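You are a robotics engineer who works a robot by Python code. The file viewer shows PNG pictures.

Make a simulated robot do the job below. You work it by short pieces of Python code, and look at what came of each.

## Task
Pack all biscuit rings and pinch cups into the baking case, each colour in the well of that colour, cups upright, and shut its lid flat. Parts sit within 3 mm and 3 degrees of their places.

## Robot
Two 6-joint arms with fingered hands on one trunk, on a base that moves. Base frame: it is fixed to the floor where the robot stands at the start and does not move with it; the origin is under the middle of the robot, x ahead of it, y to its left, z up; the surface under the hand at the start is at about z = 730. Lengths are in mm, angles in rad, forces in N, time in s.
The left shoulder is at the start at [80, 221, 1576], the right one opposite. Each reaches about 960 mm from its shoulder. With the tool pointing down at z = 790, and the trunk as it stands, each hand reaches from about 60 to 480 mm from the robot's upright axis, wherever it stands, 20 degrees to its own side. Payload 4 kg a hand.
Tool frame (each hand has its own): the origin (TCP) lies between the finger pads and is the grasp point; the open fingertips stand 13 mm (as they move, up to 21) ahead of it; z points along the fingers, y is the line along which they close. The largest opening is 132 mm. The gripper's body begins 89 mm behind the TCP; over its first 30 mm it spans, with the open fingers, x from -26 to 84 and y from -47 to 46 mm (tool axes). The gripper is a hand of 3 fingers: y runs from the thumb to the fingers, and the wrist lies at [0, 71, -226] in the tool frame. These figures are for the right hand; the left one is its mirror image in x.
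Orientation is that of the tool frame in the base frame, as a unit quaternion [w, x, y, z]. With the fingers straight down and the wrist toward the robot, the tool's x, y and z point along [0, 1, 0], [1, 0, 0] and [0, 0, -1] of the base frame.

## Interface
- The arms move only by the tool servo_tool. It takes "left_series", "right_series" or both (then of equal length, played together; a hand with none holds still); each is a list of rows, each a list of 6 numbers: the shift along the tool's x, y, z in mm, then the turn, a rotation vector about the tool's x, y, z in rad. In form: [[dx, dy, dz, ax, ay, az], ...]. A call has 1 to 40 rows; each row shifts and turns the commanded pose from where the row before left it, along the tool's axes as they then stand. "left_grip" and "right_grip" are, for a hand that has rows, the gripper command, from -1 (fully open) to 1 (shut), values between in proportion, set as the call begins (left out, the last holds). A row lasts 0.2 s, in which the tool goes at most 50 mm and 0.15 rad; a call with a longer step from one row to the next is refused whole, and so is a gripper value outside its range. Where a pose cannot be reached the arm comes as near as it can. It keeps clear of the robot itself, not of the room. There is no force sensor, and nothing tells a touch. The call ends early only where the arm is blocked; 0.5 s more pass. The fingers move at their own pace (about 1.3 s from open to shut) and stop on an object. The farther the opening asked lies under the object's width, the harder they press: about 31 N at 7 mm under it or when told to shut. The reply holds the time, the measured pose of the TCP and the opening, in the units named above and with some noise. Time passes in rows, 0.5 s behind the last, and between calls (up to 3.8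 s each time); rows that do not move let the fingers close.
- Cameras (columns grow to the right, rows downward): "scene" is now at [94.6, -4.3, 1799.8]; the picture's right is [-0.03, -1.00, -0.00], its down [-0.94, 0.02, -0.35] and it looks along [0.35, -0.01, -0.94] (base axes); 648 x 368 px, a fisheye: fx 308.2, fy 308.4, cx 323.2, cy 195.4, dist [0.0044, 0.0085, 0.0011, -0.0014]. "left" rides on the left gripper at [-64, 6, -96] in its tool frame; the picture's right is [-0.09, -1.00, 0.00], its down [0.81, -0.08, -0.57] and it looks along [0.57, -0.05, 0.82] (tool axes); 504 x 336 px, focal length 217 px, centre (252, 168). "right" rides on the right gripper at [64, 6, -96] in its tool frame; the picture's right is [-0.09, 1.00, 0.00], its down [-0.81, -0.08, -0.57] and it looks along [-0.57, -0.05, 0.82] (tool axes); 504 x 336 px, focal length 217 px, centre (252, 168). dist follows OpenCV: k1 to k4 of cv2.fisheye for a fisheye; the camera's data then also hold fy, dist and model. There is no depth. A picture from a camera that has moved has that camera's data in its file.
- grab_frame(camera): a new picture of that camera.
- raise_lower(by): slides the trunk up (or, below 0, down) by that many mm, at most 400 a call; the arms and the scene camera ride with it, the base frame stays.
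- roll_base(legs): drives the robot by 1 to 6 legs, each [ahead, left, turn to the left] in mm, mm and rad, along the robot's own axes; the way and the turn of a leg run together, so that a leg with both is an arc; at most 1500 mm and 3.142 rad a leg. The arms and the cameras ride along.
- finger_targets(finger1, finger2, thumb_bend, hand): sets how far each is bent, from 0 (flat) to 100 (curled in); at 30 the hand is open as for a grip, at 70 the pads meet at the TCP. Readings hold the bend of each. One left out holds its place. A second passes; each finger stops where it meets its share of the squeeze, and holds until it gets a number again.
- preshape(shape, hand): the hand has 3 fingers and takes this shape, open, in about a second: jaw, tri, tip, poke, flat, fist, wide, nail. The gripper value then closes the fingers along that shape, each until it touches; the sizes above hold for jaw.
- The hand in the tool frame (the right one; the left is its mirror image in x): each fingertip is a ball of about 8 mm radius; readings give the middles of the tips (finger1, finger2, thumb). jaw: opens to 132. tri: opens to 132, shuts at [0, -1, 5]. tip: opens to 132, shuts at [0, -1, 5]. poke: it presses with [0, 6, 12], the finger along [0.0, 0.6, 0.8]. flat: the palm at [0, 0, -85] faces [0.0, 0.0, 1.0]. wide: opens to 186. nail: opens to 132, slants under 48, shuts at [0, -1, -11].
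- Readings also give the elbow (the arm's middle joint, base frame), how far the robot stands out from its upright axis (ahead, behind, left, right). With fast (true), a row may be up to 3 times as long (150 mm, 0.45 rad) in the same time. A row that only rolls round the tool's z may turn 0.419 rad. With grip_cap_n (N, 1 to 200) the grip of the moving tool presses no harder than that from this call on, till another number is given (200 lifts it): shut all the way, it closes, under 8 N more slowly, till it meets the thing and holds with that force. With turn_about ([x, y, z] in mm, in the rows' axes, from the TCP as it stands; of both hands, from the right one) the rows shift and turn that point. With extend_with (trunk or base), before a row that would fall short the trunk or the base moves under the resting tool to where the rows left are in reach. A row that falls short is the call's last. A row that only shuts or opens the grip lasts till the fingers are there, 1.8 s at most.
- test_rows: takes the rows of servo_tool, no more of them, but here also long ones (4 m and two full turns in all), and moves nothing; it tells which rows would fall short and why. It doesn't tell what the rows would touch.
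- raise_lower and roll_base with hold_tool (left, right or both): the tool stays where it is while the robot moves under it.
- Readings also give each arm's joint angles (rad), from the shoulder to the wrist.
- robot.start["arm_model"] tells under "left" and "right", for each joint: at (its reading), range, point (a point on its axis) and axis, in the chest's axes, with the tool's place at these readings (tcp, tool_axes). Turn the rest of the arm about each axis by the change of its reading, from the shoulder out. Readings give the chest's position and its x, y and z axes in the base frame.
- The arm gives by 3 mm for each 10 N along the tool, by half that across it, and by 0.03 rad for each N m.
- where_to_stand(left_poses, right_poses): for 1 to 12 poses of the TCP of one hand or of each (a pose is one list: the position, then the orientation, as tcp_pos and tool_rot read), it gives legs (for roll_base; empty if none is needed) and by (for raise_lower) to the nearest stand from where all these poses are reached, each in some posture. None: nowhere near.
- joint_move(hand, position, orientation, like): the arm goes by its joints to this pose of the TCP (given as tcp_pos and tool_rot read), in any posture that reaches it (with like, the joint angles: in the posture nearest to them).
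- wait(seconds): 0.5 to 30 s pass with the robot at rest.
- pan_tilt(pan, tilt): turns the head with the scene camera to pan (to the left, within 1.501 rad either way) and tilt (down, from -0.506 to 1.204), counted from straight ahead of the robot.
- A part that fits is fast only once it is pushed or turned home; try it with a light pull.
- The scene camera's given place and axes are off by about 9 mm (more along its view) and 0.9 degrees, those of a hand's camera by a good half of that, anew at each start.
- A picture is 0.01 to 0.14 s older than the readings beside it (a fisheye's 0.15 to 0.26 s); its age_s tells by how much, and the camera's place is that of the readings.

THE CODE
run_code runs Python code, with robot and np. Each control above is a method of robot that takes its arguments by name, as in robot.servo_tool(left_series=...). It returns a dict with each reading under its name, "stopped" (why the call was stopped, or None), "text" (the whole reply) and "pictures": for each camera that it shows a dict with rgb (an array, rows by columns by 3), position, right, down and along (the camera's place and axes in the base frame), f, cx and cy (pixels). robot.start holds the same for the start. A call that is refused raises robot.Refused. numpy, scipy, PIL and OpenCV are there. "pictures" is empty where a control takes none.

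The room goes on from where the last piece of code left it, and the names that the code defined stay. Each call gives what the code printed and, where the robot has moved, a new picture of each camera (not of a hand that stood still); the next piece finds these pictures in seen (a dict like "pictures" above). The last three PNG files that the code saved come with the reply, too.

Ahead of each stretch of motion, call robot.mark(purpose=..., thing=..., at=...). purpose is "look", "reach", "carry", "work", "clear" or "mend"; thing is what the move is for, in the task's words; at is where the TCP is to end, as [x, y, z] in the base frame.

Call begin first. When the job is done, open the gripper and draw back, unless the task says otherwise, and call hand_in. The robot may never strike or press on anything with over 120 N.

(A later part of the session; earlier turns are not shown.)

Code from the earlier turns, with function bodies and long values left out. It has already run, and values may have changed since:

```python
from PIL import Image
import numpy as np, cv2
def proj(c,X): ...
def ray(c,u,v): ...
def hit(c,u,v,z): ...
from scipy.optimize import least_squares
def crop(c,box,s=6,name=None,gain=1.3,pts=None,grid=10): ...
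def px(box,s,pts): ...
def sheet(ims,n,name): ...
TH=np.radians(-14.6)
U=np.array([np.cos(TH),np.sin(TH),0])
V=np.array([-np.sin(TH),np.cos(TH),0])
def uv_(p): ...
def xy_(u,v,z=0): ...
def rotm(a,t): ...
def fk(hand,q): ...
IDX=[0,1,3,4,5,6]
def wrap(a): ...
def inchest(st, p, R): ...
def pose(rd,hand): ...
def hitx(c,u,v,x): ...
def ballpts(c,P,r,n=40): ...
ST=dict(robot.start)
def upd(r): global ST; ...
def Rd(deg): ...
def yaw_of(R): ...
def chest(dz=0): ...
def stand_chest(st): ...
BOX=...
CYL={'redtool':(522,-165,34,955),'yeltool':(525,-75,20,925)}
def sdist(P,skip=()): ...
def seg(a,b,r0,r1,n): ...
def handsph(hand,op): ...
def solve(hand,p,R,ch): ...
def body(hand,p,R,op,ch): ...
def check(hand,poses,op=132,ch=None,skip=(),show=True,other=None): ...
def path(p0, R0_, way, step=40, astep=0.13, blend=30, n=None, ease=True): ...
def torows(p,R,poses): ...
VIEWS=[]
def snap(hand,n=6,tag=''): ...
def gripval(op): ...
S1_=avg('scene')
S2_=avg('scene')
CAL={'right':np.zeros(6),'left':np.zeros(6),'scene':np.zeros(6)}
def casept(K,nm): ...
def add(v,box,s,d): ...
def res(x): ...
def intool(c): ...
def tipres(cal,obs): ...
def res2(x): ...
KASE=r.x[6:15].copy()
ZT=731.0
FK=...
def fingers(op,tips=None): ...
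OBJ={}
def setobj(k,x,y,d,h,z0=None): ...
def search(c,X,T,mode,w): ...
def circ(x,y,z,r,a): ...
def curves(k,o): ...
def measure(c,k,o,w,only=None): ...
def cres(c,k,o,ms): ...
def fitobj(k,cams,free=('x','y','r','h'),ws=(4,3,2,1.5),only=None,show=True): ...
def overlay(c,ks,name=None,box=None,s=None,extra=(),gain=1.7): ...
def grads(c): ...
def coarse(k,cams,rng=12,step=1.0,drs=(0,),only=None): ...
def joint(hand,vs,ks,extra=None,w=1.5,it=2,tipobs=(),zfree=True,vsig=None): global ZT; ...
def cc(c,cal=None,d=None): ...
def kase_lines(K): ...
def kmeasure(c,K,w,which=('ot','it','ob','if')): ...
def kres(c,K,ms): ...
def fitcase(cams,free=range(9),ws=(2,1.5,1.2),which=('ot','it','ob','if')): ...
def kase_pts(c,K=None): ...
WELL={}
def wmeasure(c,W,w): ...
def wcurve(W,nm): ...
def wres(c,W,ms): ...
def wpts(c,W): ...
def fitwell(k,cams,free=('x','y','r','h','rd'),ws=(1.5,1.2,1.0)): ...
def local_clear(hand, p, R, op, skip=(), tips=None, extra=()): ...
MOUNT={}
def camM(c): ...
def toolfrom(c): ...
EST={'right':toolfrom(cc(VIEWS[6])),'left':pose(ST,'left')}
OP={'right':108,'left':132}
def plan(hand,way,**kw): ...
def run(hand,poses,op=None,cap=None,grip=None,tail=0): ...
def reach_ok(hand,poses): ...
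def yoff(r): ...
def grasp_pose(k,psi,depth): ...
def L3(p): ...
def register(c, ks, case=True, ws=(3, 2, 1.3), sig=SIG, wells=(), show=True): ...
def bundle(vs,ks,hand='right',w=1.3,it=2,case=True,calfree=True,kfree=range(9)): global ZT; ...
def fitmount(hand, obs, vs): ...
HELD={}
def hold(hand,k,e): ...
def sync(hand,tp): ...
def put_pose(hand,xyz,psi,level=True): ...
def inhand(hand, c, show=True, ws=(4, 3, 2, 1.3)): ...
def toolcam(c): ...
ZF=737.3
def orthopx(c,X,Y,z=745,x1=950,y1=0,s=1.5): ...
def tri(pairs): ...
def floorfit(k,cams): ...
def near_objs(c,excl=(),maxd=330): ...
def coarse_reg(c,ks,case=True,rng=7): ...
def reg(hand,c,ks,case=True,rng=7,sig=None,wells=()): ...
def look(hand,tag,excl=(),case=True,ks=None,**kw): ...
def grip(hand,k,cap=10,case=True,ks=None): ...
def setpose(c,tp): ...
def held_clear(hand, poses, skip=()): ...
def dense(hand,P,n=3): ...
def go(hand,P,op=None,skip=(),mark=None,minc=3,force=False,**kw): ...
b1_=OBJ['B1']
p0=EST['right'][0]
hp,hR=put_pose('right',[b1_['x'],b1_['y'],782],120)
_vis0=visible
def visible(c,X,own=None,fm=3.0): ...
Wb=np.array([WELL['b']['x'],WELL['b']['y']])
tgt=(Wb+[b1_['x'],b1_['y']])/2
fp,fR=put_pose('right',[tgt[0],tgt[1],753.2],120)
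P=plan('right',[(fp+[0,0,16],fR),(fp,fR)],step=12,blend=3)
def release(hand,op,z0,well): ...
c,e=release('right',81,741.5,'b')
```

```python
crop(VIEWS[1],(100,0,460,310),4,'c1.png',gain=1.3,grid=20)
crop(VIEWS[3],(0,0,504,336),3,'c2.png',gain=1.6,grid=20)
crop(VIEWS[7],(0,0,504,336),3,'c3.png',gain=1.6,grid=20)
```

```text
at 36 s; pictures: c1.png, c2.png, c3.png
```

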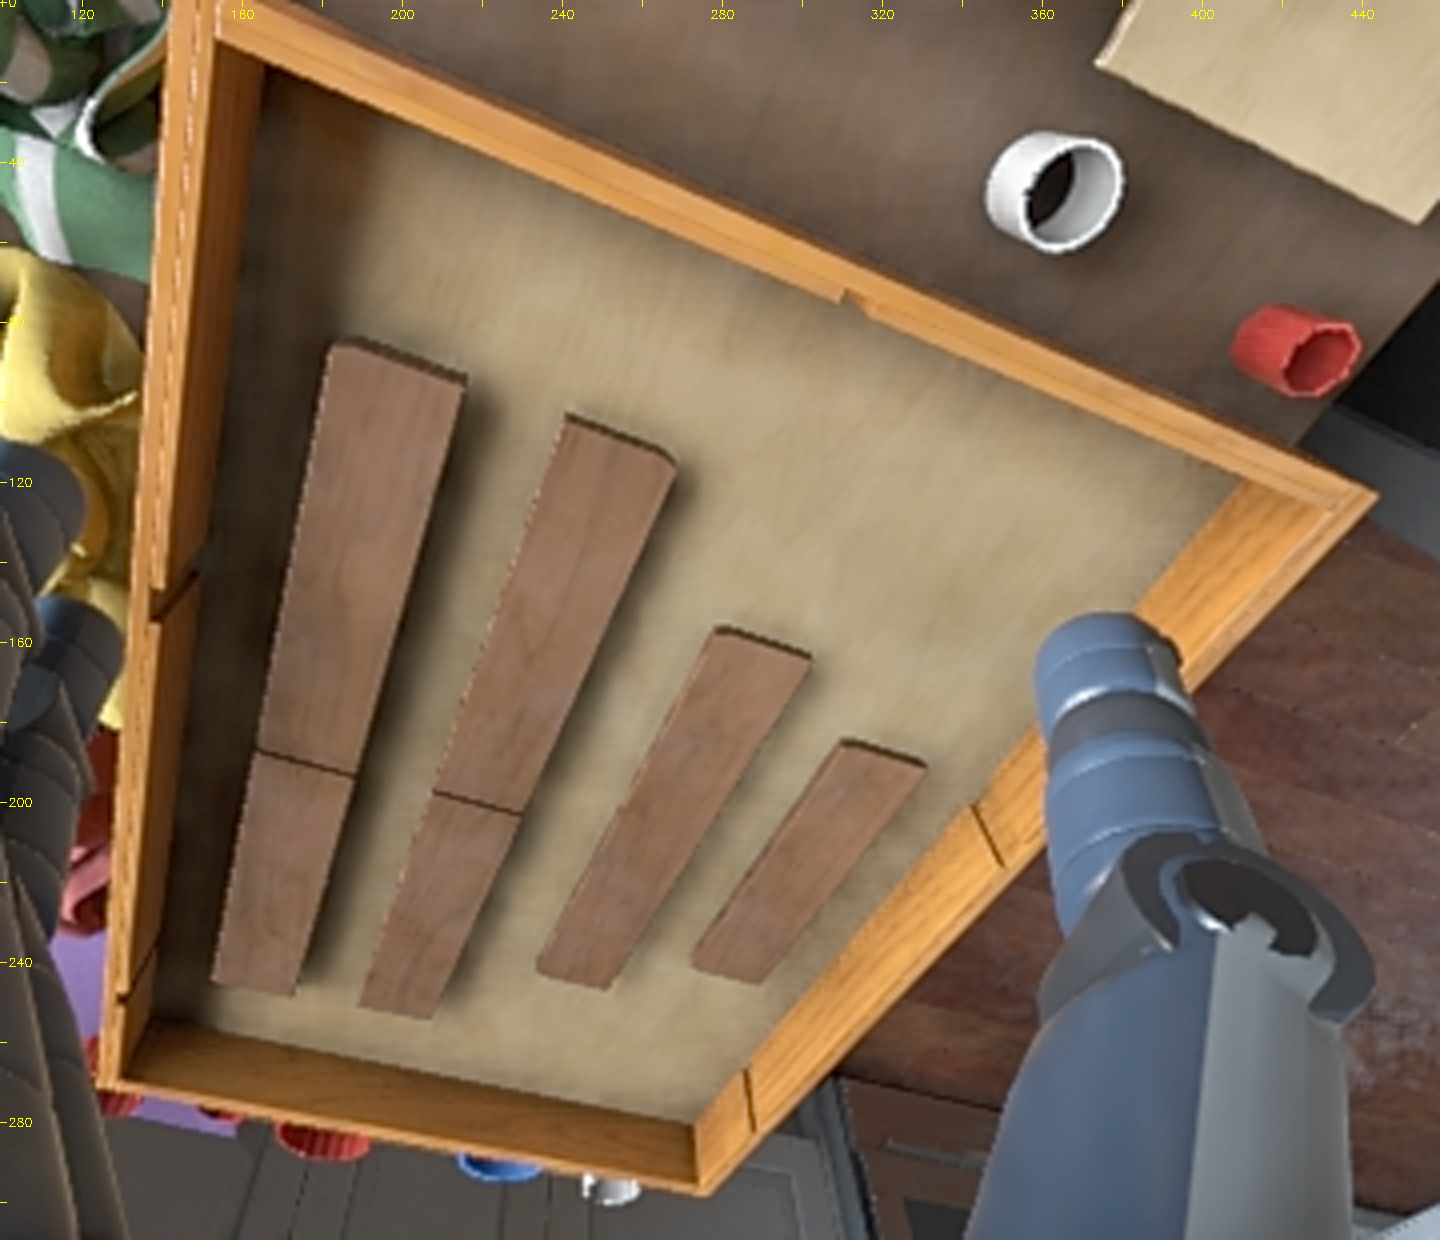

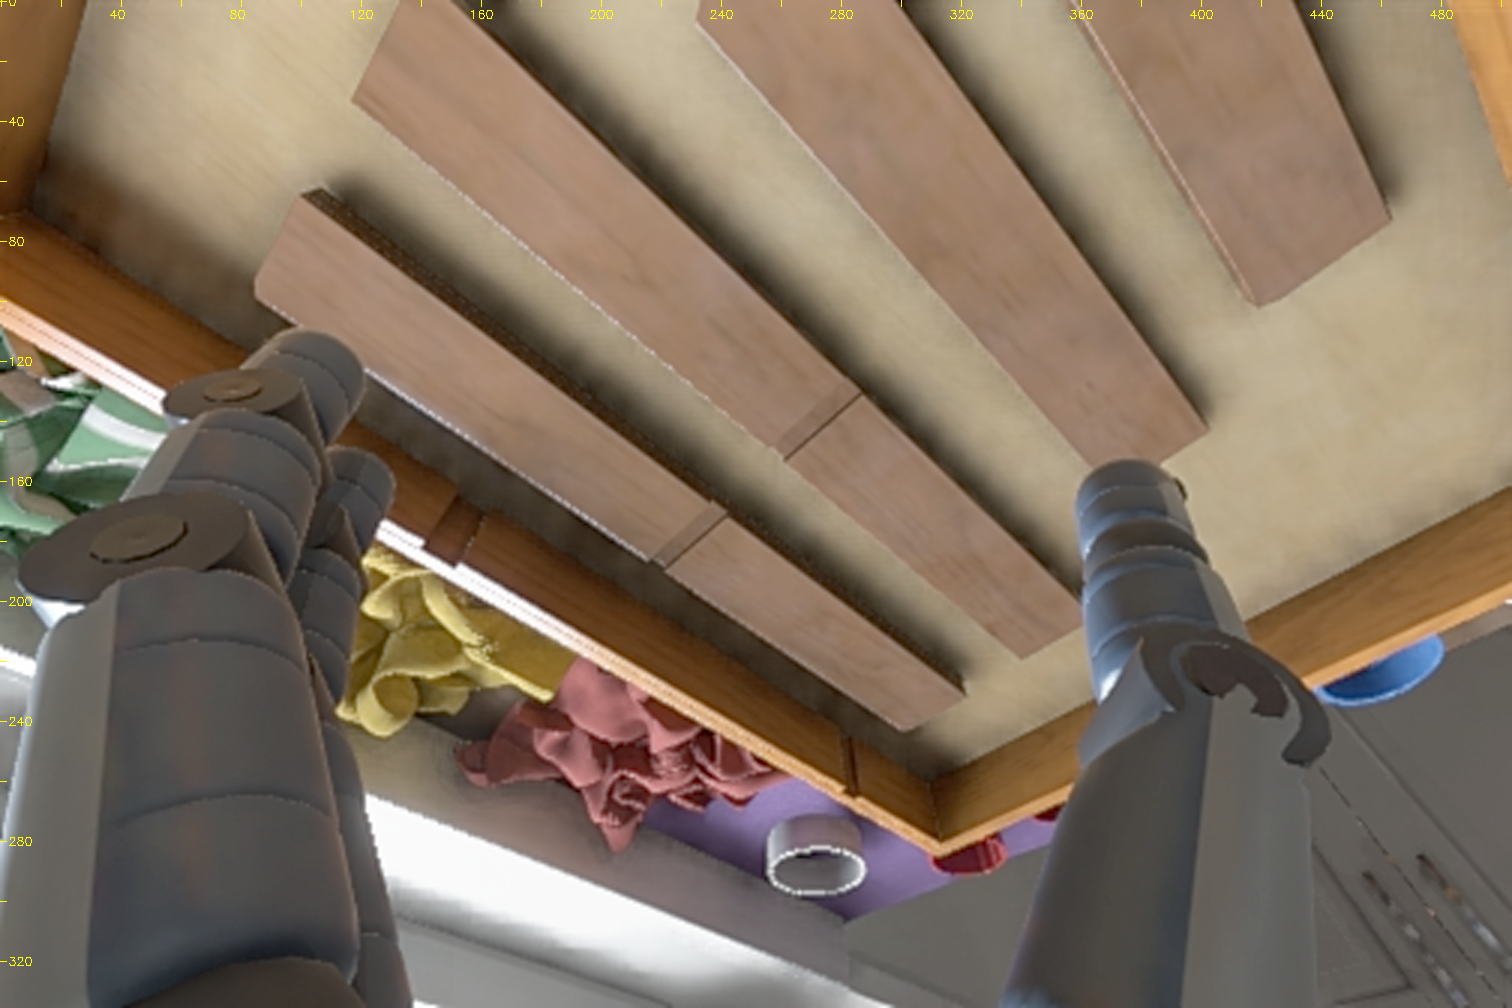

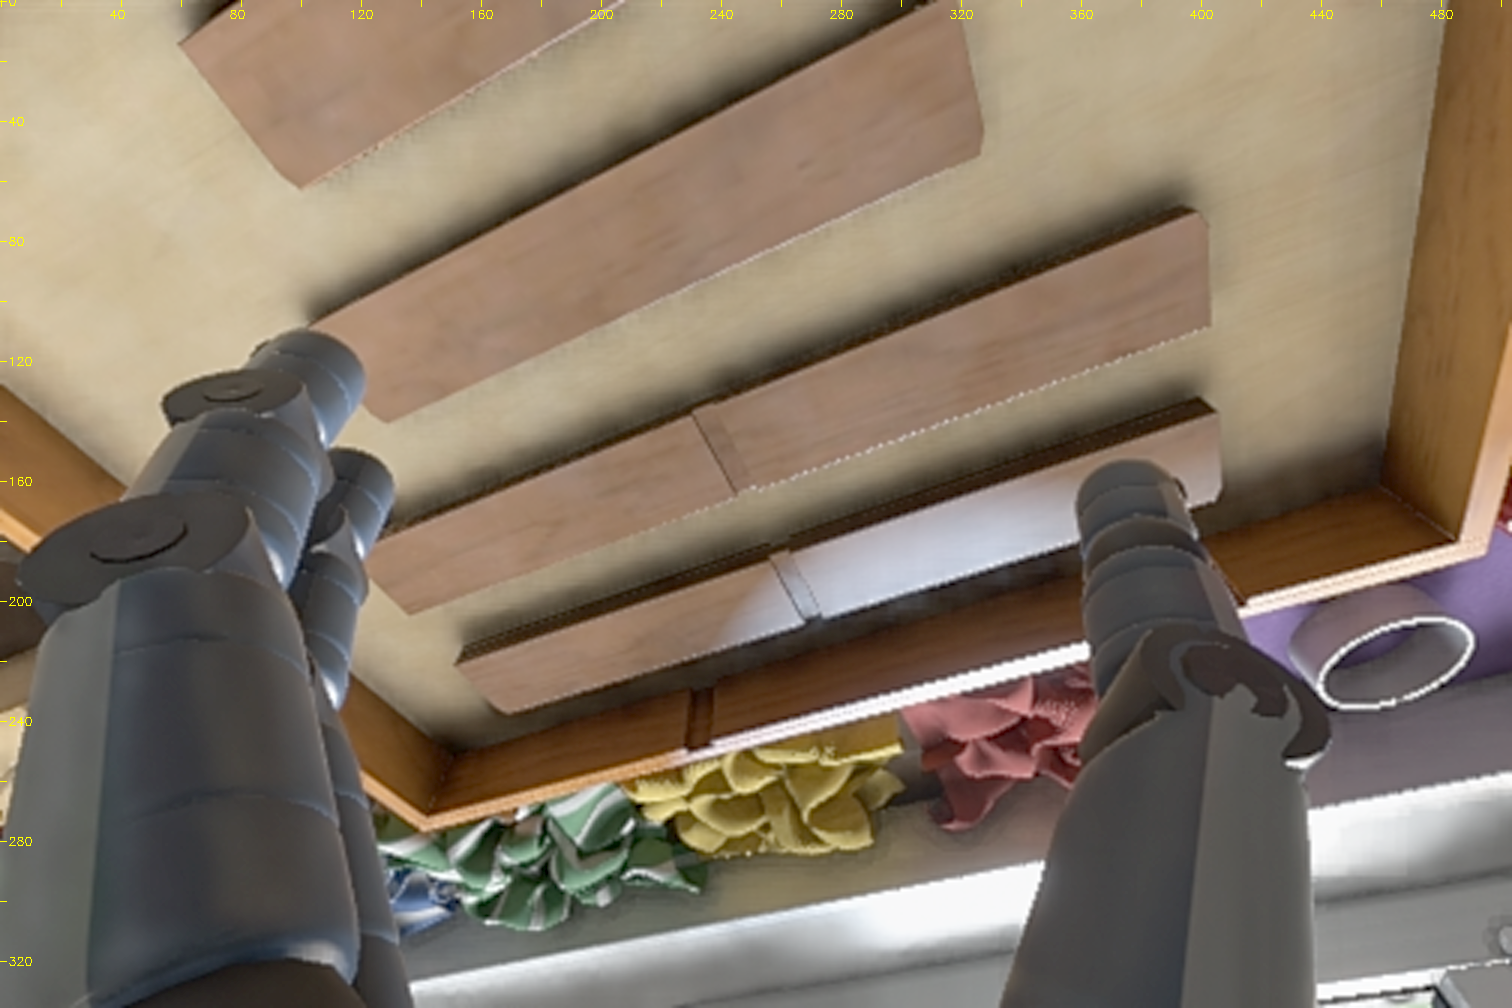

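```python
LO=[]
def addl(v,box,s,d):
    for k,p in d.items(): LO.append((v,k,px(box,s,[p])[0]))
addl(1,(100,0),4,{'p1FL':(213,982),'p1NL':(293,995),'p1NR':(466,385),'p1gF':(255,750),'p1gN':(354,775),'p2FL':(360,1005),'p2FR':(566,420),'p2gF':(434,791),'p2gN':(521,815),'p3NL':(610,988),'p3FR':(716,632),'p4NL':(760,983),'p4FL':(692,963),'p4NR':(927,766),'p4FR':(841,745),
 'FLif':(152,1020),'FLit':(123,1075),'FLot':(98,1087),'NLif':(695,1122),'NLit':(698,1183),'NLot':(708,1196),'NRif':(1240,482),'NRit':(1330,513),'NRot':(1379,495),'FRif':(265,65),'FRit':(218,42)})
addl(3,(0,0),3,{'p1FL':(905,730),'p1NL':(964,694),'p1NR':(303,194),'p1gN':(727,513),'p1gF':(664,567),'p2FL':(1023,660),'p2FR':(352,99),'p2gN':(861,393),'p2gF':(784,460),'p3NL':(1209,429),'p4NL':(1391,217),'p4FL':(1257,306),'FLif':(932,782),'FLit':(942,842),'FLot':(945,857),'FRif':(22,212)})
addl(7,(0,0),3,{'p1NR':(455,664),'p1NL':(1217,412),'p1gN':(790,552),'p1gF':(821,617),'p2FL':(1211,325),'p2FR':(409,614),'p2gN':(716,402),'p2gF':(752,490),'p3FR':(386,423),'p4NR':(179,43),'p4FR':(300,189),'FLif':(1381,484),'FLit':(1456,540),'FLot':(1487,556),'FRif':(452,756),'FRit':(428,813),'FRot':(422,831)})
TIPL=[(7,0,px((0,0),3,[(255,350),(275,335),(305,329),(340,338),(364,375),(358,400)])),(7,1,px((0,0),3,[(340,448),(370,454),(392,478),(393,500)])),(7,2,px((0,0),3,[(1076,505),(1085,480),(1110,462),(1140,460),(1168,473)]))]
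names=sorted({k for v,k,p in LO if k[0]=='p'}); X0=np.array([hit(VIEWS[[v for v,k2,p in LO if k2==k][0]],*[p for v,k2,p in LO if k2==k][0],745) for k in names])
vs=[1,3,7]
def rsL(x):
    out=[]; cams={v:cc(VIEWS[v],x[:6],x[15+6*j:21+6*j]) for j,v in enumerate(vs)}; X=x[33:].reshape(-1,3)
    for v,k,p in LO: out+=list(proj(cams[v],X[names.index(k)] if k[0]=='p' else casept(x[6:15],k))-p)
    return np.r_[out,x[:3]/5*.4,x[3:6]/0.009*.4,(x[15:33].reshape(-1,6)/np.repeat((0.9,0.0015),3)).ravel()*.4,tipres(x[:6],TIPL)*0.25,x[12]-ZT]
tc=xy_(480,365)
r=least_squares(rsL,np.r_[np.zeros(6),tc[0],tc[1],TH,215,303,780,ZT,10,735,np.zeros(18),X0.ravel()],x_scale='jac',loss='soft_l1',f_scale=0.6)
CAL['left']=r.x[:6].copy(); TRAY=r.x[6:15].copy()
for j,v in enumerate(vs): VIEWS[v]['dcal']=r.x[15+6*j:21+6*j].copy()
print('cal',CAL['left'].round(4),'med',np.median(abs(r.fun)).round(2)); print(r.x[15:33].reshape(-1,6).round(4)); print('tray',uv_(TRAY[:2]),np.degrees(TRAY[2]).round(2),TRAY[3:].round(1)); print(r.x[33:].reshape(-1,3)[:,2].round(1))
t0,t1,M=fitmount('left',TIPL,[1,3,7]); MOUNT['left']=(t1,M)
for k in ('NRot','FRot','NLot','FLot'): print(k,uv_(casept(TRAY,k)))
s1,s2=cc(S1_),cc(S2_)
for k,q in (('NRot',(1140,1182)),('NLot',(222,940))): print('scene',k,uv_(hit(s2,*orthopx(S2_,*q,745,1050,750,1.5),TRAY[5])))
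l1=cc(VIEWS[1])
for k in ('S5','R4'): coarse(k,[l1],12,1,(-1,0,1)); fitobj(k,[l1],free=('x','y','r'),ws=(2,1.3))
l3,l7=cc(VIEWS[3]),cc(VIEWS[7]); coarse('S6',[l3,l7],14,1,(-2,0,2)); fitobj('S6',[l3,l7],free=('x','y','r'),ws=(2,1.3))
for k in ('S4','B3','B4','R5','R6','R7','S7'): coarse(k,[s1,s2],14,1); print(k,uv_([OBJ[k]['x'],OBJ[k]['y']]))
sheet([overlay(l1,['S5','R4']),overlay(l7,['S6']),overlay(s1,['B4','R5','R6','R7','S7','S6'],s=6),overlay(s2,['S4','B3','S5','R4'],s=5)],2,'c1.png')
```

```text
cal [ 2.7972 -0.7019 -3.9473 -0.0109  0.0042 -0.0015] med 0.16
[[ 0.4707  0.1158  0.0276  0.     -0.0001  0.0009]
 [-0.3972  0.3398 -0.3104 -0.      0.0001 -0.0009]
 [ 0.2993 -0.279   0.4131 -0.0003  0.0002 -0.0003]]
tray [477.3 355.7] -15.23 [217.2 302.6 784.3 729.6  14.  740.6]
[754.  751.4 750.9 752.7 751.  750.4 748.4 750.2 746.1 744.9 748.8 747.9 744.9 749.4 744.3]
mount by readings [-65.4   2.2 -99. ] by tips [-65.9   2.  -99.5] 0.42
NRot [256.8  55.5 784.3]
FRot [691.2  50.8 784.3]
NLot [263.5 660.7 784.3]
FLot [697.8 655.9 784.3]
scene NRot [252.8  52.2 784.3]
scene NLot [255.7 658.1 784.3]
S5 xy 406.5 -93.0 uv [416.8  12.5] d 32.2 h 30.0 z0 729.6 t 1.4 n 45 med 0.17
R4 xy 293.3 -50.2 uv [296.5  25.4] d 26.4 h 30.0 z0 729.6 t 1.4 n 38 med 0.09
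S6 xy 947.5 422.5 uv [810.4 647.7] d 76.0 h 30.0 z0 729.6 t 1.4 n 117 med 0.37
S4 [646.8 -43.4]
B3 [ 616.4 -137. ]
B4 [400.9 722.4]
R5 [691.7 720.6]
R6 [618.4 696.4]
R7 [541.3 718.7]
S7 [312.8 719.1]
at 36 s; pictures: c1.png
```

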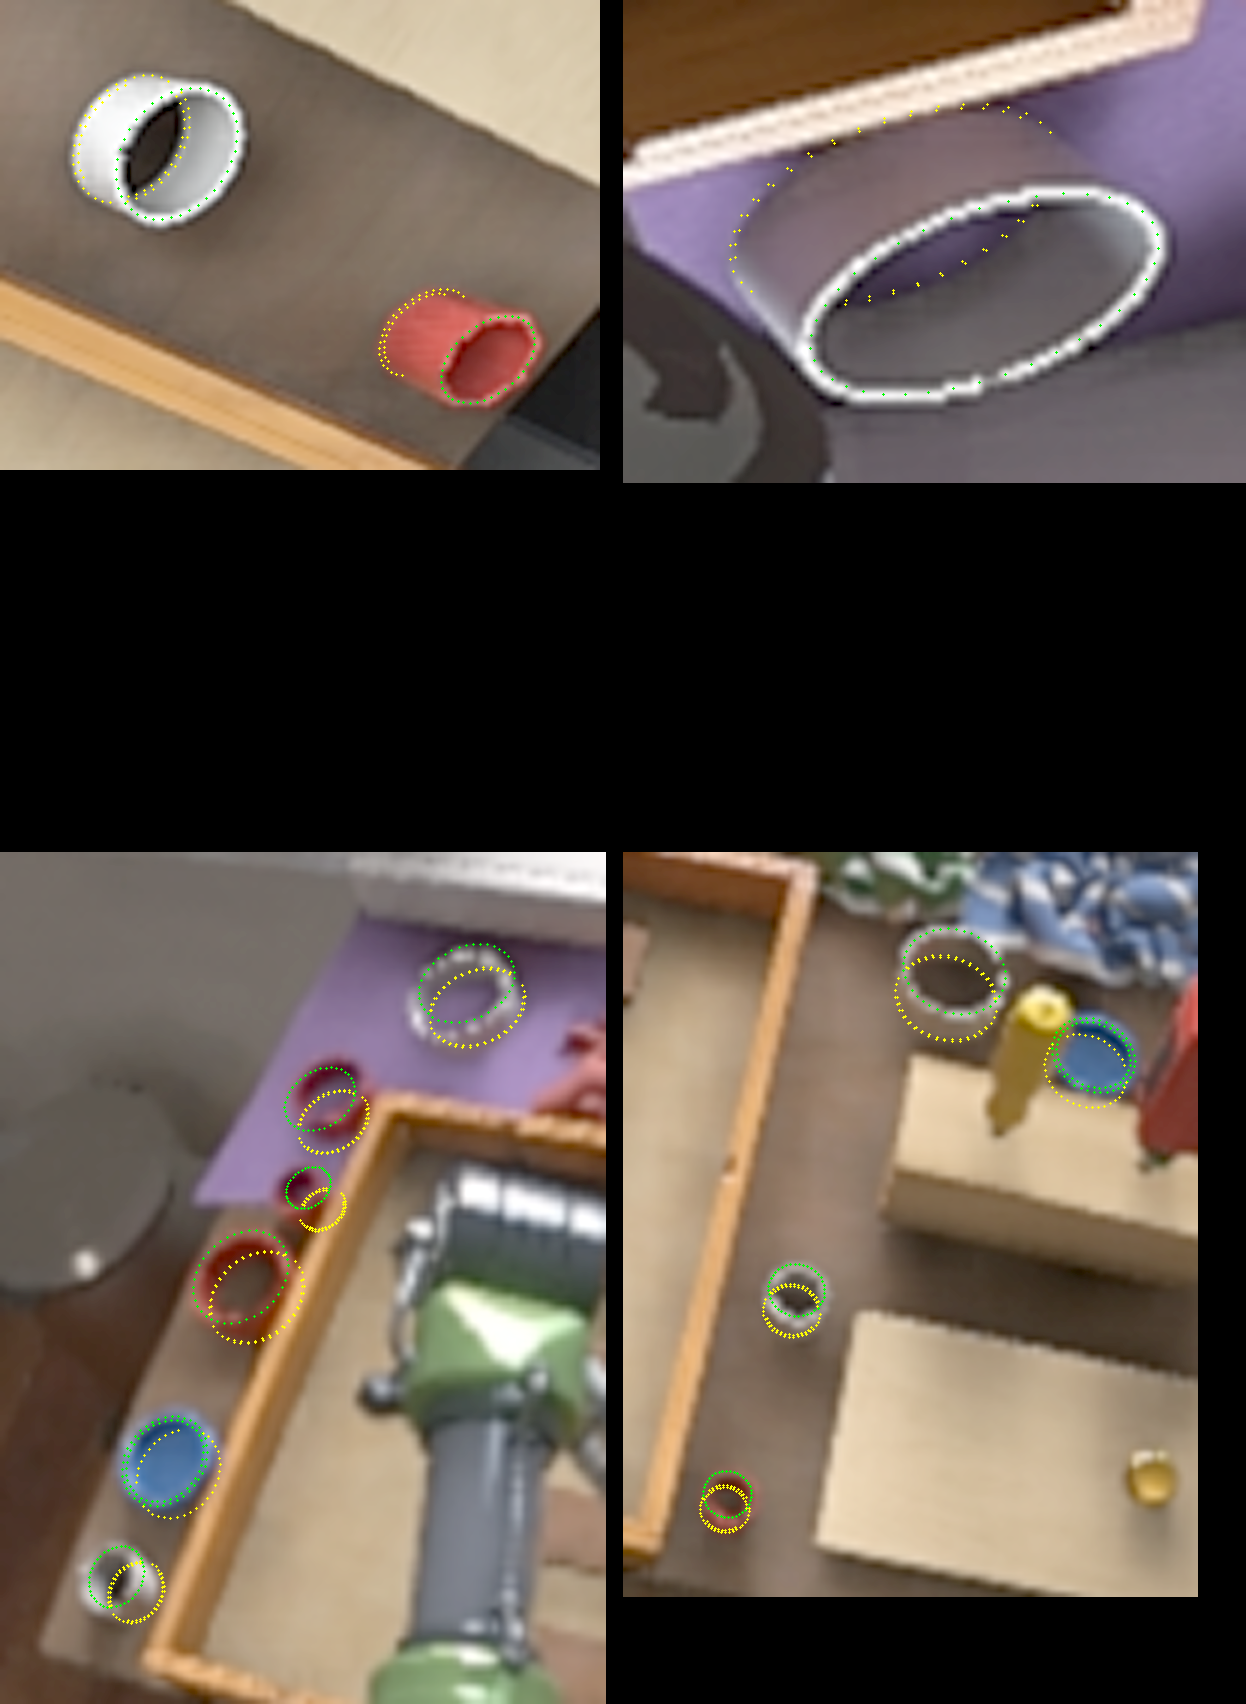

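```python
BOX.update({'trayR':(256,695,51,70,730,785),'trayL':(260,699,642,661,730,785),'trayN':(256,278,51,661,730,785),'trayF':(677,699,51,661,730,785),'trayin':(260,695,55,657,730,755),'lid':(293,433,-374,-24,730,742)})
CYL['knob']=(363,-198,16,772)
_vis1=visible
def visible(c,X,own=None,fm=3.0):
    ok=_vis1(c,X,own,fm); C=c['position']; D=X-C; L=np.linalg.norm(D,axis=1); d=D/L[:,None]
    Ck=np.array([C@U,C@V,C[2]]); dk=np.c_[d@U,d@V,d[:,2]]; dk=np.where(abs(dk)<1e-9,1e-9,dk)
    bs=[BOX[k] for k in ('trayR','trayL','trayN','trayF','block')]+[(u-r_,u+r_,v-r_,v+r_,790,z) for u,v,r_,z in (CYL['redtool'],CYL['yeltool'])]
    for b in bs:
        t0=(np.array(b[0::2])-Ck)/dk; t1=(np.array(b[1::2])-Ck)/dk; tn=np.minimum(t0,t1).max(1); tf=np.maximum(t0,t1).min(1)
        ok&=~((tn<tf)&(tn<L-1)&(tf>0))
    return ok
EST['left']=toolfrom(cc(VIEWS[7]))
NAME={'B':'blue pinch cup','R':'red biscuit ring','S':'steel biscuit ring'}
gp,gR=grasp_pose('R4',179,9); print(local_clear('right',gp,gR,40,('R4',)))
p0=EST['right'][0]
P=plan('right',[(p0+[0,0,35],Rd(121)),(xy_(400,-330,830),Rd(132)),(xy_(320,-80,825),Rd(165)),(gp+[0,0,55]-V*10,Rd(177)),(gp+[0,0,38],gR)],step=42,blend=20)
print([local_clear('right',p,R,81)[0] for p,R in P[:4]])
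robot.mark(purpose='reach',thing='smallest red biscuit ring',at=L3(gp))
OP['right']=81
check('right',P,60); print([local_clear('right',p,R,42)[0] for p,R in P[-5:]]); reach_ok('right',P)
```

```text
[('trayR', 3.7), ('trayN', 3.7), ('trayin', 8.7)]
[('B1', 5.1), ('lside', 15.6), ('lside', 26.8), ('near', 30.1)]
right n 20 joint margin 0.05 max step 0.21 [('trayR', (5, 19)), ('trayN', (5, 19)), ('trayin', (30, 19)), ('table', (43, 0)), ('knob', (43, 10))]
[('R4', 58.8), ('trayR', 42.9), ('trayR', 22.0), ('trayR', 9.4), ('trayR', 5.6)]
right hand would fall short: row 10, 11, 12, 13, 14, 15, 16, 17, 18, 19, 20 (row 10: the arm would meet the robot's body; short by 23.0 mm and 0.052 rad; another posture of the arm reaches the last pose; with extend_with the robot looks for a place from which the rows are in reach)
at 36 s; pictures: scene
```

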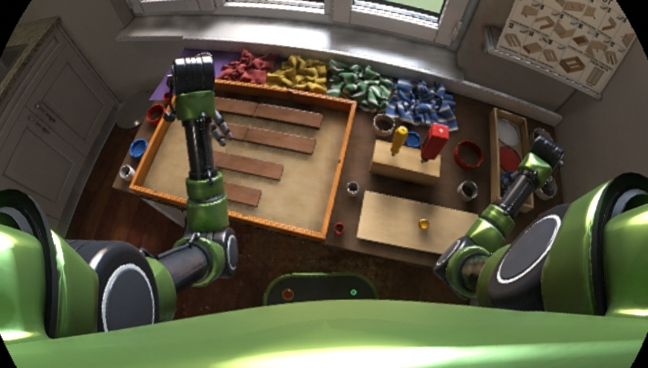

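```python
def elbow(hand,p,R,ch=None):
    q,mg=solve(hand,p,R,ch or chest()); 
    return None if q is None else (fk(hand,q)[2][3].round(0),q[IDX].round(2))
for i,(p,R) in enumerate(P): print(i+1,uv_(p),elbow('right',p,R))
print(elbow('right',gp,gR))
for dz in (60,120,200): print(dz,elbow('right',gp,gR,chest(dz)),elbow('right',gp+[0,0,60],gR,chest(dz)))
g5=grasp_pose('S5',179,9); print('S5',elbow('right',*g5),'left R4',elbow('left',*grasp_pose('R4',-179,9)),solve('left',*grasp_pose('R4',-179,9),chest())[1])
for via in ((440,-250,830,140),(460,-200,830,150)):
  for tg in (g5,(gp,gR)):
    P2=plan('right',[(p0+[0,0,35],Rd(121)),(xy_(*via[:3]),Rd(via[3])),(xy_(420,-20,820),Rd(179)),(tg[0]+[0,0,45],tg[1]),tg],step=42,blend=20); reach_ok('right',P2)
```

```text
1 [ 537.3 -486.2  786.1] (array([ 146., -293., -362.]), array([ 0.82,  0.17,  1.73, -0.32, -1.29, -2.67]))
2 [ 537.1 -486.   800.5] (array([ 148., -295., -361.]), array([ 0.82,  0.18,  1.77, -0.31, -1.32, -2.69]))
3 [ 530.4 -478.4  815.2] (array([ 144., -290., -363.]), array([ 0.81,  0.16,  1.83, -0.3 , -1.36, -2.71]))
4 [ 509.  -454.1  819.1] (array([ 125., -269., -369.]), array([ 0.79,  0.09,  1.94, -0.29, -1.39, -2.73]))
5 [ 483.4 -424.9  821.6] (array([ 101., -243., -374.]), array([ 0.77, -0.01,  2.06, -0.28, -1.41, -2.75]))
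6 [ 457.7 -395.7  824.2] (array([  76., -218., -376.]), array([ 0.73, -0.1 ,  2.17, -0.28, -1.42, -2.75]))
7 [ 432.1 -366.5  826.8] (array([  47., -195., -374.]), array([ 0.69, -0.2 ,  2.27, -0.28, -1.42, -2.75]))
8 [ 406.9 -337.   829.2] (array([  16., -174., -369.]), array([ 0.64, -0.3 ,  2.36, -0.3 , -1.42, -2.73]))
9 [ 391.1 -302.2  829.4] (array([ -15., -164., -361.]), array([ 0.54, -0.39,  2.42, -0.31, -1.4 , -2.7 ]))
10 [ 379.2 -265.1  828.7] (array([ -46., -168., -353.]), array([ 0.4 , -0.46,  2.46, -0.35, -1.39, -2.64]))
11 [ 367.4 -228.   828. ] (array([ -72., -185., -344.]), array([ 0.23, -0.52,  2.49, -0.39, -1.4 , -2.56]))
12 [ 355.5 -190.9  827.2] (array([ -89., -214., -338.]), array([ 0.03, -0.56,  2.51, -0.45, -1.42, -2.46]))
13 [ 343.6 -153.8  826.5] (array([ -91., -250., -336.]), array([-0.18, -0.57,  2.52, -0.52, -1.47, -2.35]))
14 [ 331.8 -116.7  825.7] (array([ -76., -282., -338.]), array([-0.39, -0.56,  2.51, -0.57, -1.53, -2.25]))
15 [320.3 -79.5 824.3] (array([ -51., -302., -344.]), array([-0.58, -0.52,  2.48, -0.61, -1.59, -2.18]))
16 [311.1 -41.8 819.2] (array([ -23., -307., -352.]), array([-0.73, -0.46,  2.44, -0.63, -1.64, -2.13]))
17 [303.4  -8.7 814.2] (array([   1., -302., -359.]), array([-0.83, -0.4 ,  2.38, -0.64, -1.66, -2.11]))
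18 [299.   12.8 807.1] (array([  14., -296., -363.]), array([-0.89, -0.37,  2.34, -0.64, -1.65, -2.11]))
19 [297.8  22.8 797.9] (array([  18., -294., -364.]), array([-0.91, -0.36,  2.3 , -0.64, -1.63, -2.1 ]))
20 [297.8  25.4 793.6] (array([  19., -293., -364.]), array([-0.91, -0.35,  2.29, -0.64, -1.62, -2.09]))
(array([  14., -299., -362.]), array([-0.91, -0.37,  2.19, -0.64, -1.52, -2.02]))
60 (array([  12., -302., -361.]), array([-0.91, -0.38,  2.02, -0.65, -1.38, -1.92])) (array([  14., -299., -362.]), array([-0.91, -0.37,  2.19, -0.64, -1.52, -2.02]))
120 (array([  17., -296., -363.]), array([-0.91, -0.36,  1.83, -0.68, -1.24, -1.81])) (array([  12., -302., -361.]), array([-0.91, -0.38,  2.02, -0.65, -1.38, -1.92]))
200 (array([  32., -276., -369.]), array([-0.91, -0.29,  1.53, -0.74, -1.07, -1.65])) (array([  20., -292., -365.]), array([-0.91, -0.35,  1.76, -0.69, -1.2 , -1.77]))
S5 (array([  40., -239., -374.]), array([-0.51, -0.21,  2.06, -0.48, -1.34, -2.37])) left R4 (array([  54.,  262., -374.]), array([-1.05, -0.22,  2.07, -0.5 , -1.36, -2.34])) 0.4963015982392558
every row is in reach
every row is in reach
every row is in reach
every row is in reach
at 36 s; pictures: scene
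```

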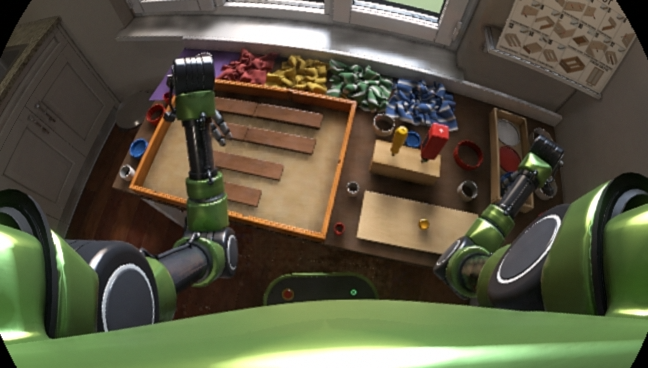

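```python
P=plan('right',[(p0+[0,0,35],Rd(121)),(xy_(425,-300,826),Rd(126)),(xy_(395,-150,824),Rd(146)),(gp+[0,0,58]-V*25+U*15,Rd(174)),(gp+[0,0,40],gR)],step=42,blend=25)
OP['right']=50
if go('right',P,op=42,skip=('B1','B2'),mark=('reach','smallest red biscuit ring',gp),minc=2):
    c=snap('right',tag='R4 hover'); e=cc(c); EST['right']=toolfrom(e)
    for k in ('R4','S5'): coarse(k,[e],8,0.7); fitobj(k,[e],free=('x','y','r') if k=='R4' else ('x','y'),ws=(2,1.3))
    overlay(e,['R4','S5'],'c0.png',(0,0,504,336),3,extra=[kase_pts(e,TRAY)]+[(ballpts(toolcam(c),t,8),(255,0,0)) for t in c['tips']])
```

```text
right n 20 joint margin 0.15 max step 0.16 [('trayR', (6, 19)), ('trayN', (6, 19)), ('trayin', (31, 19)), ('knob', (40, 10)), ('table', (43, 0))]
   finger clearance ('trayR', 6.2) held clearance (99,)
every row is in reach
right t 41.2 at [301.4  25.  793.7] yaw 178.8 read-plan [ 3.4 -1.3 -1.9] [-0.006  0.001 -0.003] op 41.6 chest z 1297.6
view 19 right R4 hover tcp [301.4  25.  793.7] yaw 178.8 tilt [-0.0008 -0.0056] op 41.6 cam in tool [ 65.4   7.2 -96.3]
R4 xy 295.5 -52.9 uv [299.3  23.3] d 25.8 h 30.0 z0 729.6 t 1.4 n 72 med 0.32
S5 xy 407.8 -94.2 uv [418.3  11.6] d 32.2 h 30.0 z0 729.6 t 1.4 n 66 med 0.24
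at 41 s; pictures: scene, right, c0.png
```

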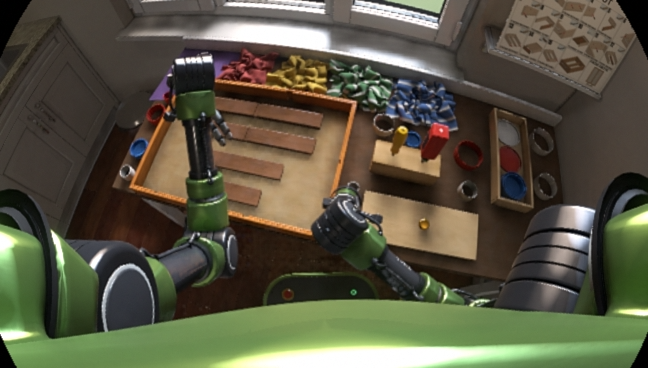

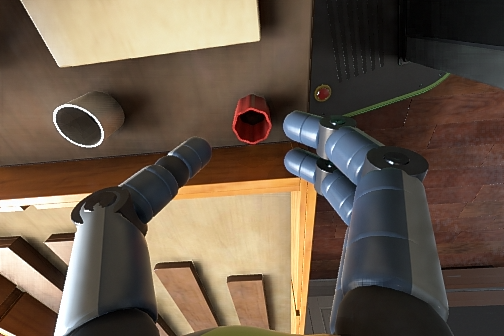

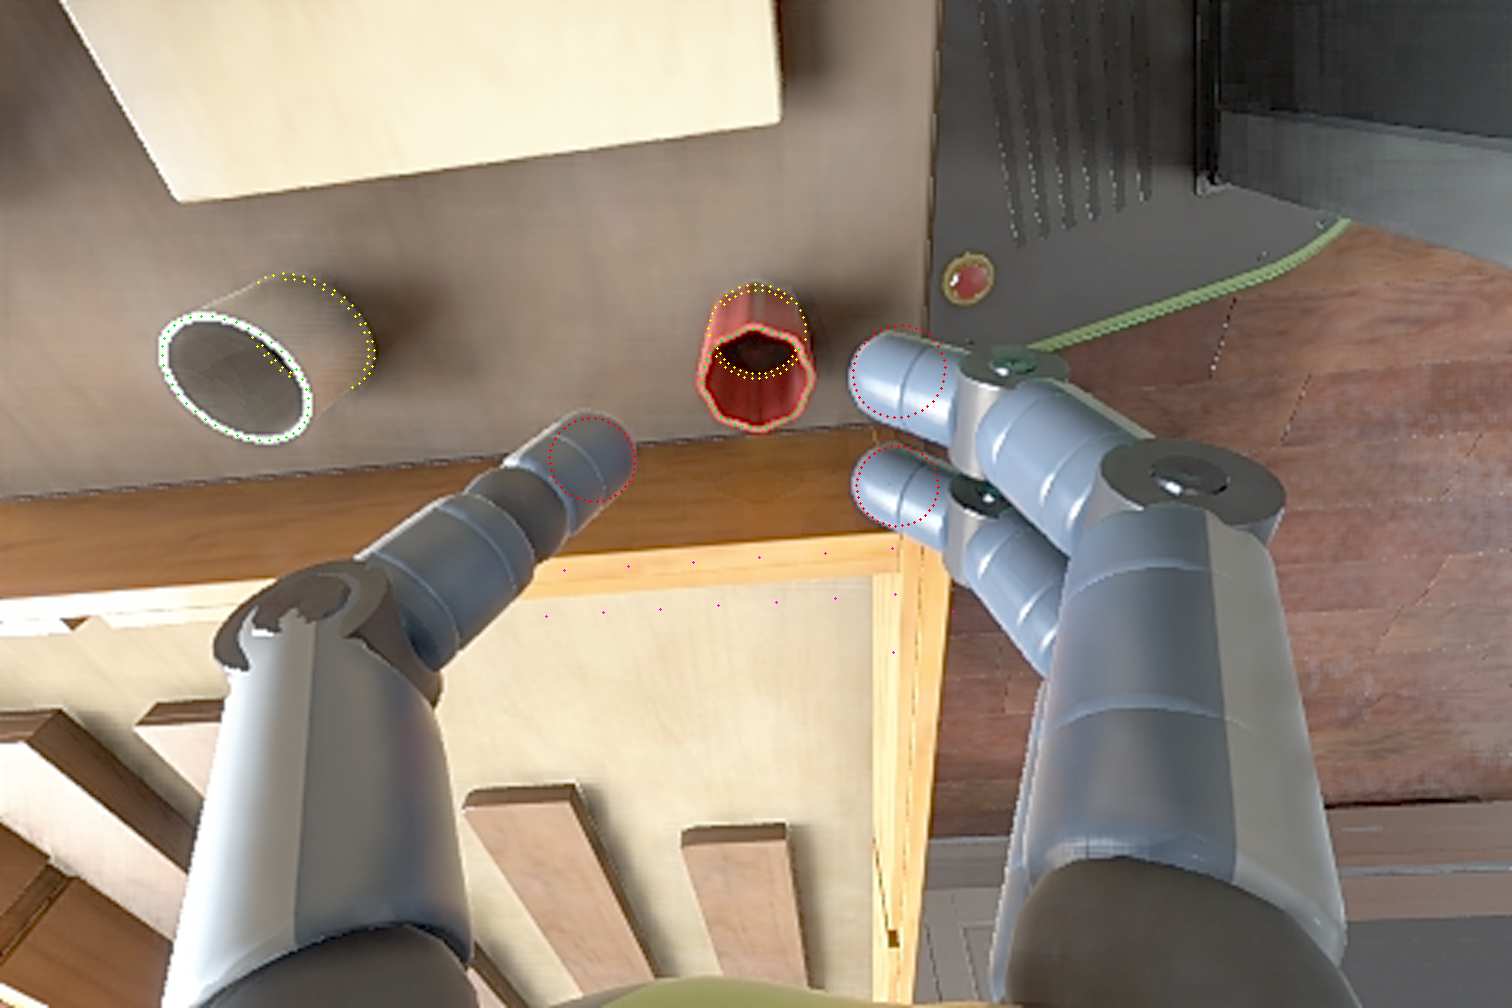

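```python
def hit_v(c,px_,py_,v):
    d=ray(c,px_,py_); t=(v-c['position']@V)/(d@V); return c['position']+t*d
for q in ((100,489),(660,437),(850,425)): print('wall foot',uv_(hit(e,q[0]/3-.5,q[1]/3-.5,ZT)))
vv=hit(e,660/3-.5,437/3-.5,ZT)@V
print('wall top',uv_(hit_v(e,700/3-.5,543/3-.5,vv)),uv_(hit_v(e,100/3-.5,594/3-.5,vv)))
print('lid corners',uv_(hit(e,180/3-.5,202/3-.5,739)),uv_(hit(e,781/3-.5,122/3-.5,739)),'table edge',uv_(hit(e,930/3-.5,200/3-.5,ZT)))
ct=toolcam(c); print('DJ',hitx(ct,1011/3-.5,362/3-.5,20.5).round(1),'MJ',hitx(ct,1188/3-.5,474/3-.5,21.5).round(1),c['tips'])
print('tool',uv_(EST['right'][0]))
```

```text
wall foot [509.3  52.4 729.6]
wall foot [331.   51.6 729.6]
wall foot [275.3  53.2 729.6]
wall top [314.9  51.6 781.6] [460.5  51.6 783.3]
lid corners [425.3 -23.9 739. ] [289.1 -25.4 739. ] table edge [255.1  -5.1 729.6]
DJ [ 20.5  41.5 -11.6] MJ [ 21.5  49.7 -45.1] [[ 12.6  27.9   4.7]
 [-12.2  28.7   4.9]
 [ -0.7 -30.5   3.8]]
tool [300.3  23.1 793.4]
at 41 s; pictures: none, as the robot has not moved
```

```python
FK.update({'yt':[8,28.3,52,61.2,74.1],'dj':[(25,-6),(41.5,-11.6),(58.9,-15.6),(64.3,-16.2),(69.5,-13)],'mj':[(41,-38),(49.7,-45.1),(57.8,-50.2),(58.8,-49.8),(57,-47)]})
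BOX['lid']=(288,430,-374,-23,730,742)
gp,gR=grasp_pose('R4',179.5,10)
P=plan('right',[(gp,gR)],step=16)
if go('right',P,skip=('R4',),minc=2):
    c,e=grip('right','R4',cap=8)
    overlay(e,['R4'],'c0.png',(160,70,380,240),6,extra=[(ballpts(toolcam(c),t,8),(255,0,0)) for t in c['tips']],gain=1.6)
```

```text
right n 4 joint margin 0.30 max step 0.04 [('trayR', (6, 3)), ('trayN', (6, 3)), ('trayin', (11, 3)), ('table', (12, 3)), ('lid', (31, 3))]
   finger clearance ('trayR', 5.6) held clearance (99,)
every row is in reach
right t 42.4 at [301.4  23.8 755.2] yaw 179.9 read-plan [0.9 0.4 0.6] [0.002 0.001 0.007] op 41.6 chest z 1297.7
right t 44.1 at [301.3  23.7 755.1] yaw 179.9 read-plan [0.8 0.3 0.5] [0.002 0.001 0.007] op 22.8 chest z 1297.6
   tips [[11.7, 17.3, 5.4], [-13.1, 18.7, 5.6], [-0.4, -16.8, 2.6]]
view 20 right R4 gripped tcp [301.3  23.7 755.1] yaw 179.9 tilt [-0.0012  0.0016] op 22.8 cam in tool [ 64.3   6.8 -95.3]
R4 xy 295.3 -52.1 uv [298.9  24. ] d 25.8 h 30.0 z0 731.1 t 1.4 n 82 med 0.41
held R4 bottom in tool [-0.7  1.8 23.4] axis [ 0.  0. -1.]
at 44 s; pictures: scene, right, c0.png
```

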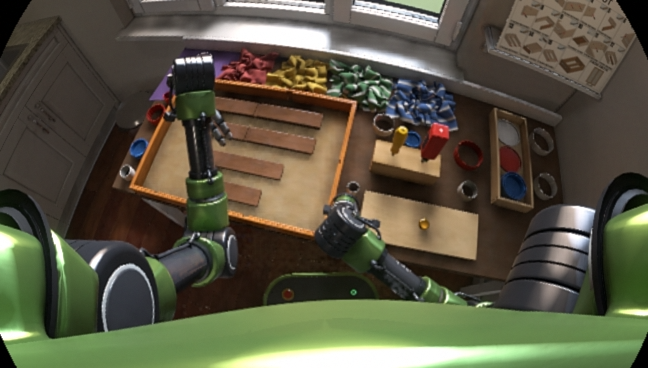

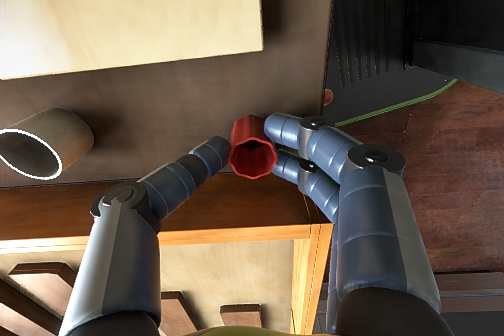

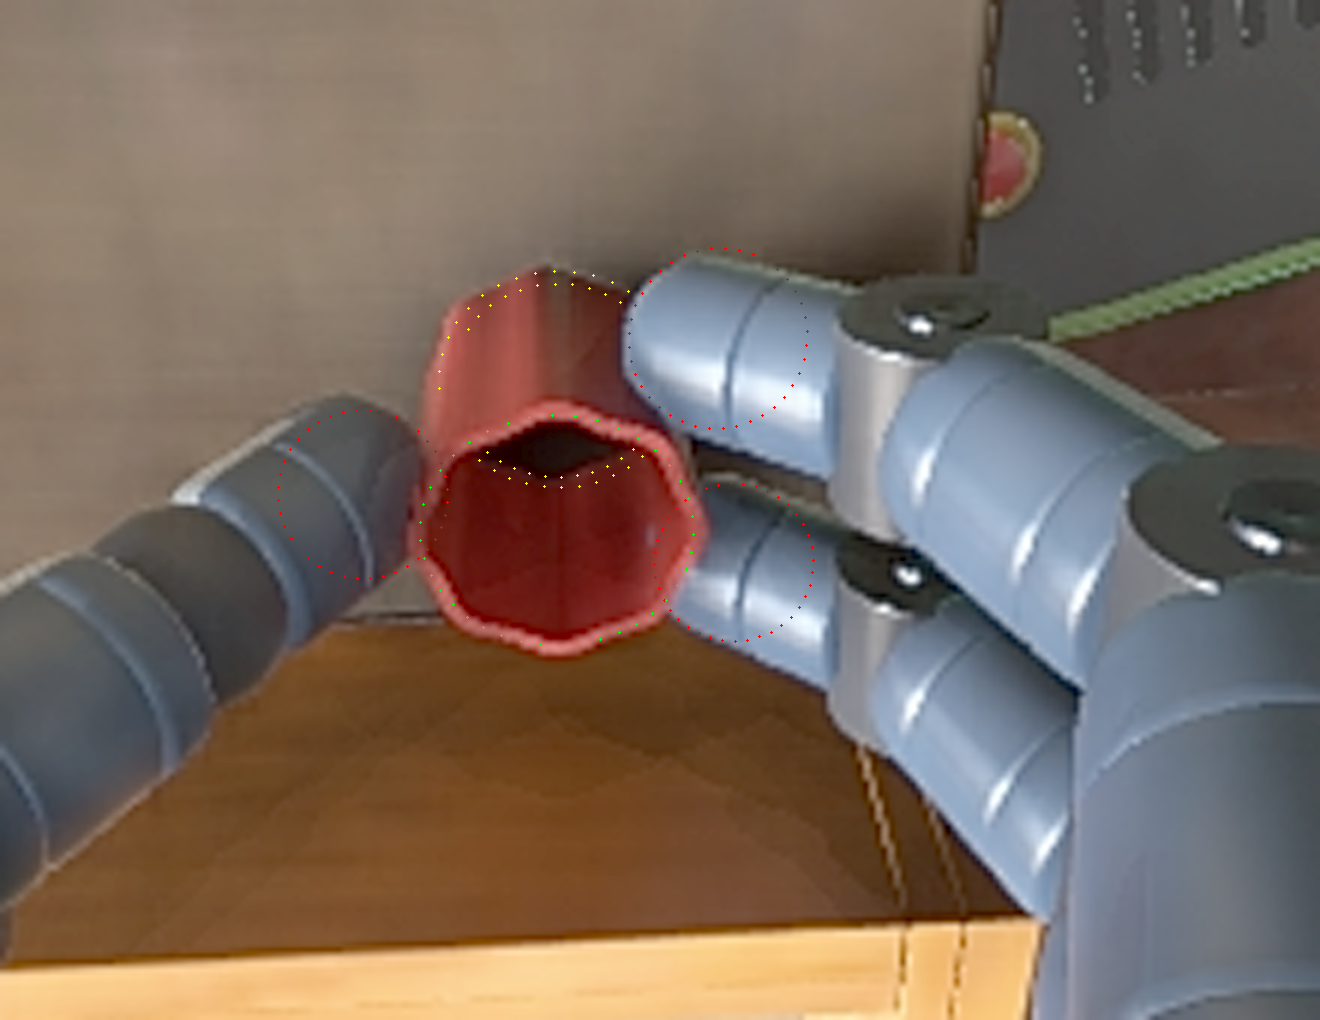

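```python
OBJ['R4']['z0']=ZT; fitobj('R4',[e],free=('x','y','r'),ws=(2.5,2)); hold('right','R4',e)
OP['right']=24; p0=EST['right'][0]; W=WELL['r']
print([(ps,local_clear('right',*put_pose('right',[W['x'],W['y'],ZF],ps),30,('R4',))[0]) for ps in (90,110,125,135)])
hp,hR=put_pose('right',[W['x'],W['y'],768],125)
P=plan('right',[(p0+[0,0,62]-V*6,Rd(178)),(xy_(395,-150,824),Rd(146)),(xy_(440,-310,826),Rd(128)),(hp+[0,0,30],hR),(hp,hR)],step=42,blend=22)
if go('right',P,mark=('carry','smallest red biscuit ring',hp-[0,0,30])):
    c,e=look('right','R4 over well'); im=inhand('right',c)
    overlay(e,['R4','B2','B1'],'c0.png',(60,0,440,280),4,extra=[kase_pts(e)]+[wpts(e,W) for W in WELL.values()],gain=1.8)
    Image.fromarray(im).save('c1.png')
```

```text
R4 xy 295.6 -51.2 uv [299.   24.9] d 26.1 h 30.0 z0 729.6 t 1.4 n 79 med 0.48
held R4 bottom in tool [-1.6  1.7 25. ] axis [ 0.  0. -1.]
[(90, ('rside', 9.6)), (110, ('rside', 11.6)), (125, ('lside', 14.1)), (135, ('lside', 16.9))]
right n 23 joint margin 0.15 max step 0.16 [('trayR', (6, 0)), ('trayN', (6, 0)), ('trayin', (12, 0)), ('table', (16, 0)), ('lid', (29, 0))]
   finger clearance ('trayR', 5.6) held clearance (13.1, 'trayR', 0)
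every row is in reach
right t 50.0 at [ 648.3 -485.8  793. ] yaw 125.0 read-plan [4.4 0.9 0. ] [ 0.002 -0.002 -0.   ] op 22.2 chest z 1297.2
view 21 right R4 over well tcp [ 648.3 -485.8  793. ] yaw 125.0 tilt [0.0016 0.0023] op 22.2 cam in tool [ 65.2   6.2 -96.2]
registered [ 3.5354 -1.5834 -0.5598 -0.0024 -0.0007  0.    ] n 496 med 0.39
   tool [ 644.  -484.4  792.3] minus reading [-3.8  2.4 -0.7] tilt [0.0038 0.0005]
registered [ 0.3191 -1.4283 -0.0603 -0.0001  0.0254  0.0109] n 74 med 0.36
in hand R4 bottom [-1.5  1.  24.6] axis [-0.004  0.027 -1.   ]
at 50 s; pictures: scene, right, c0.png, c1.png
```

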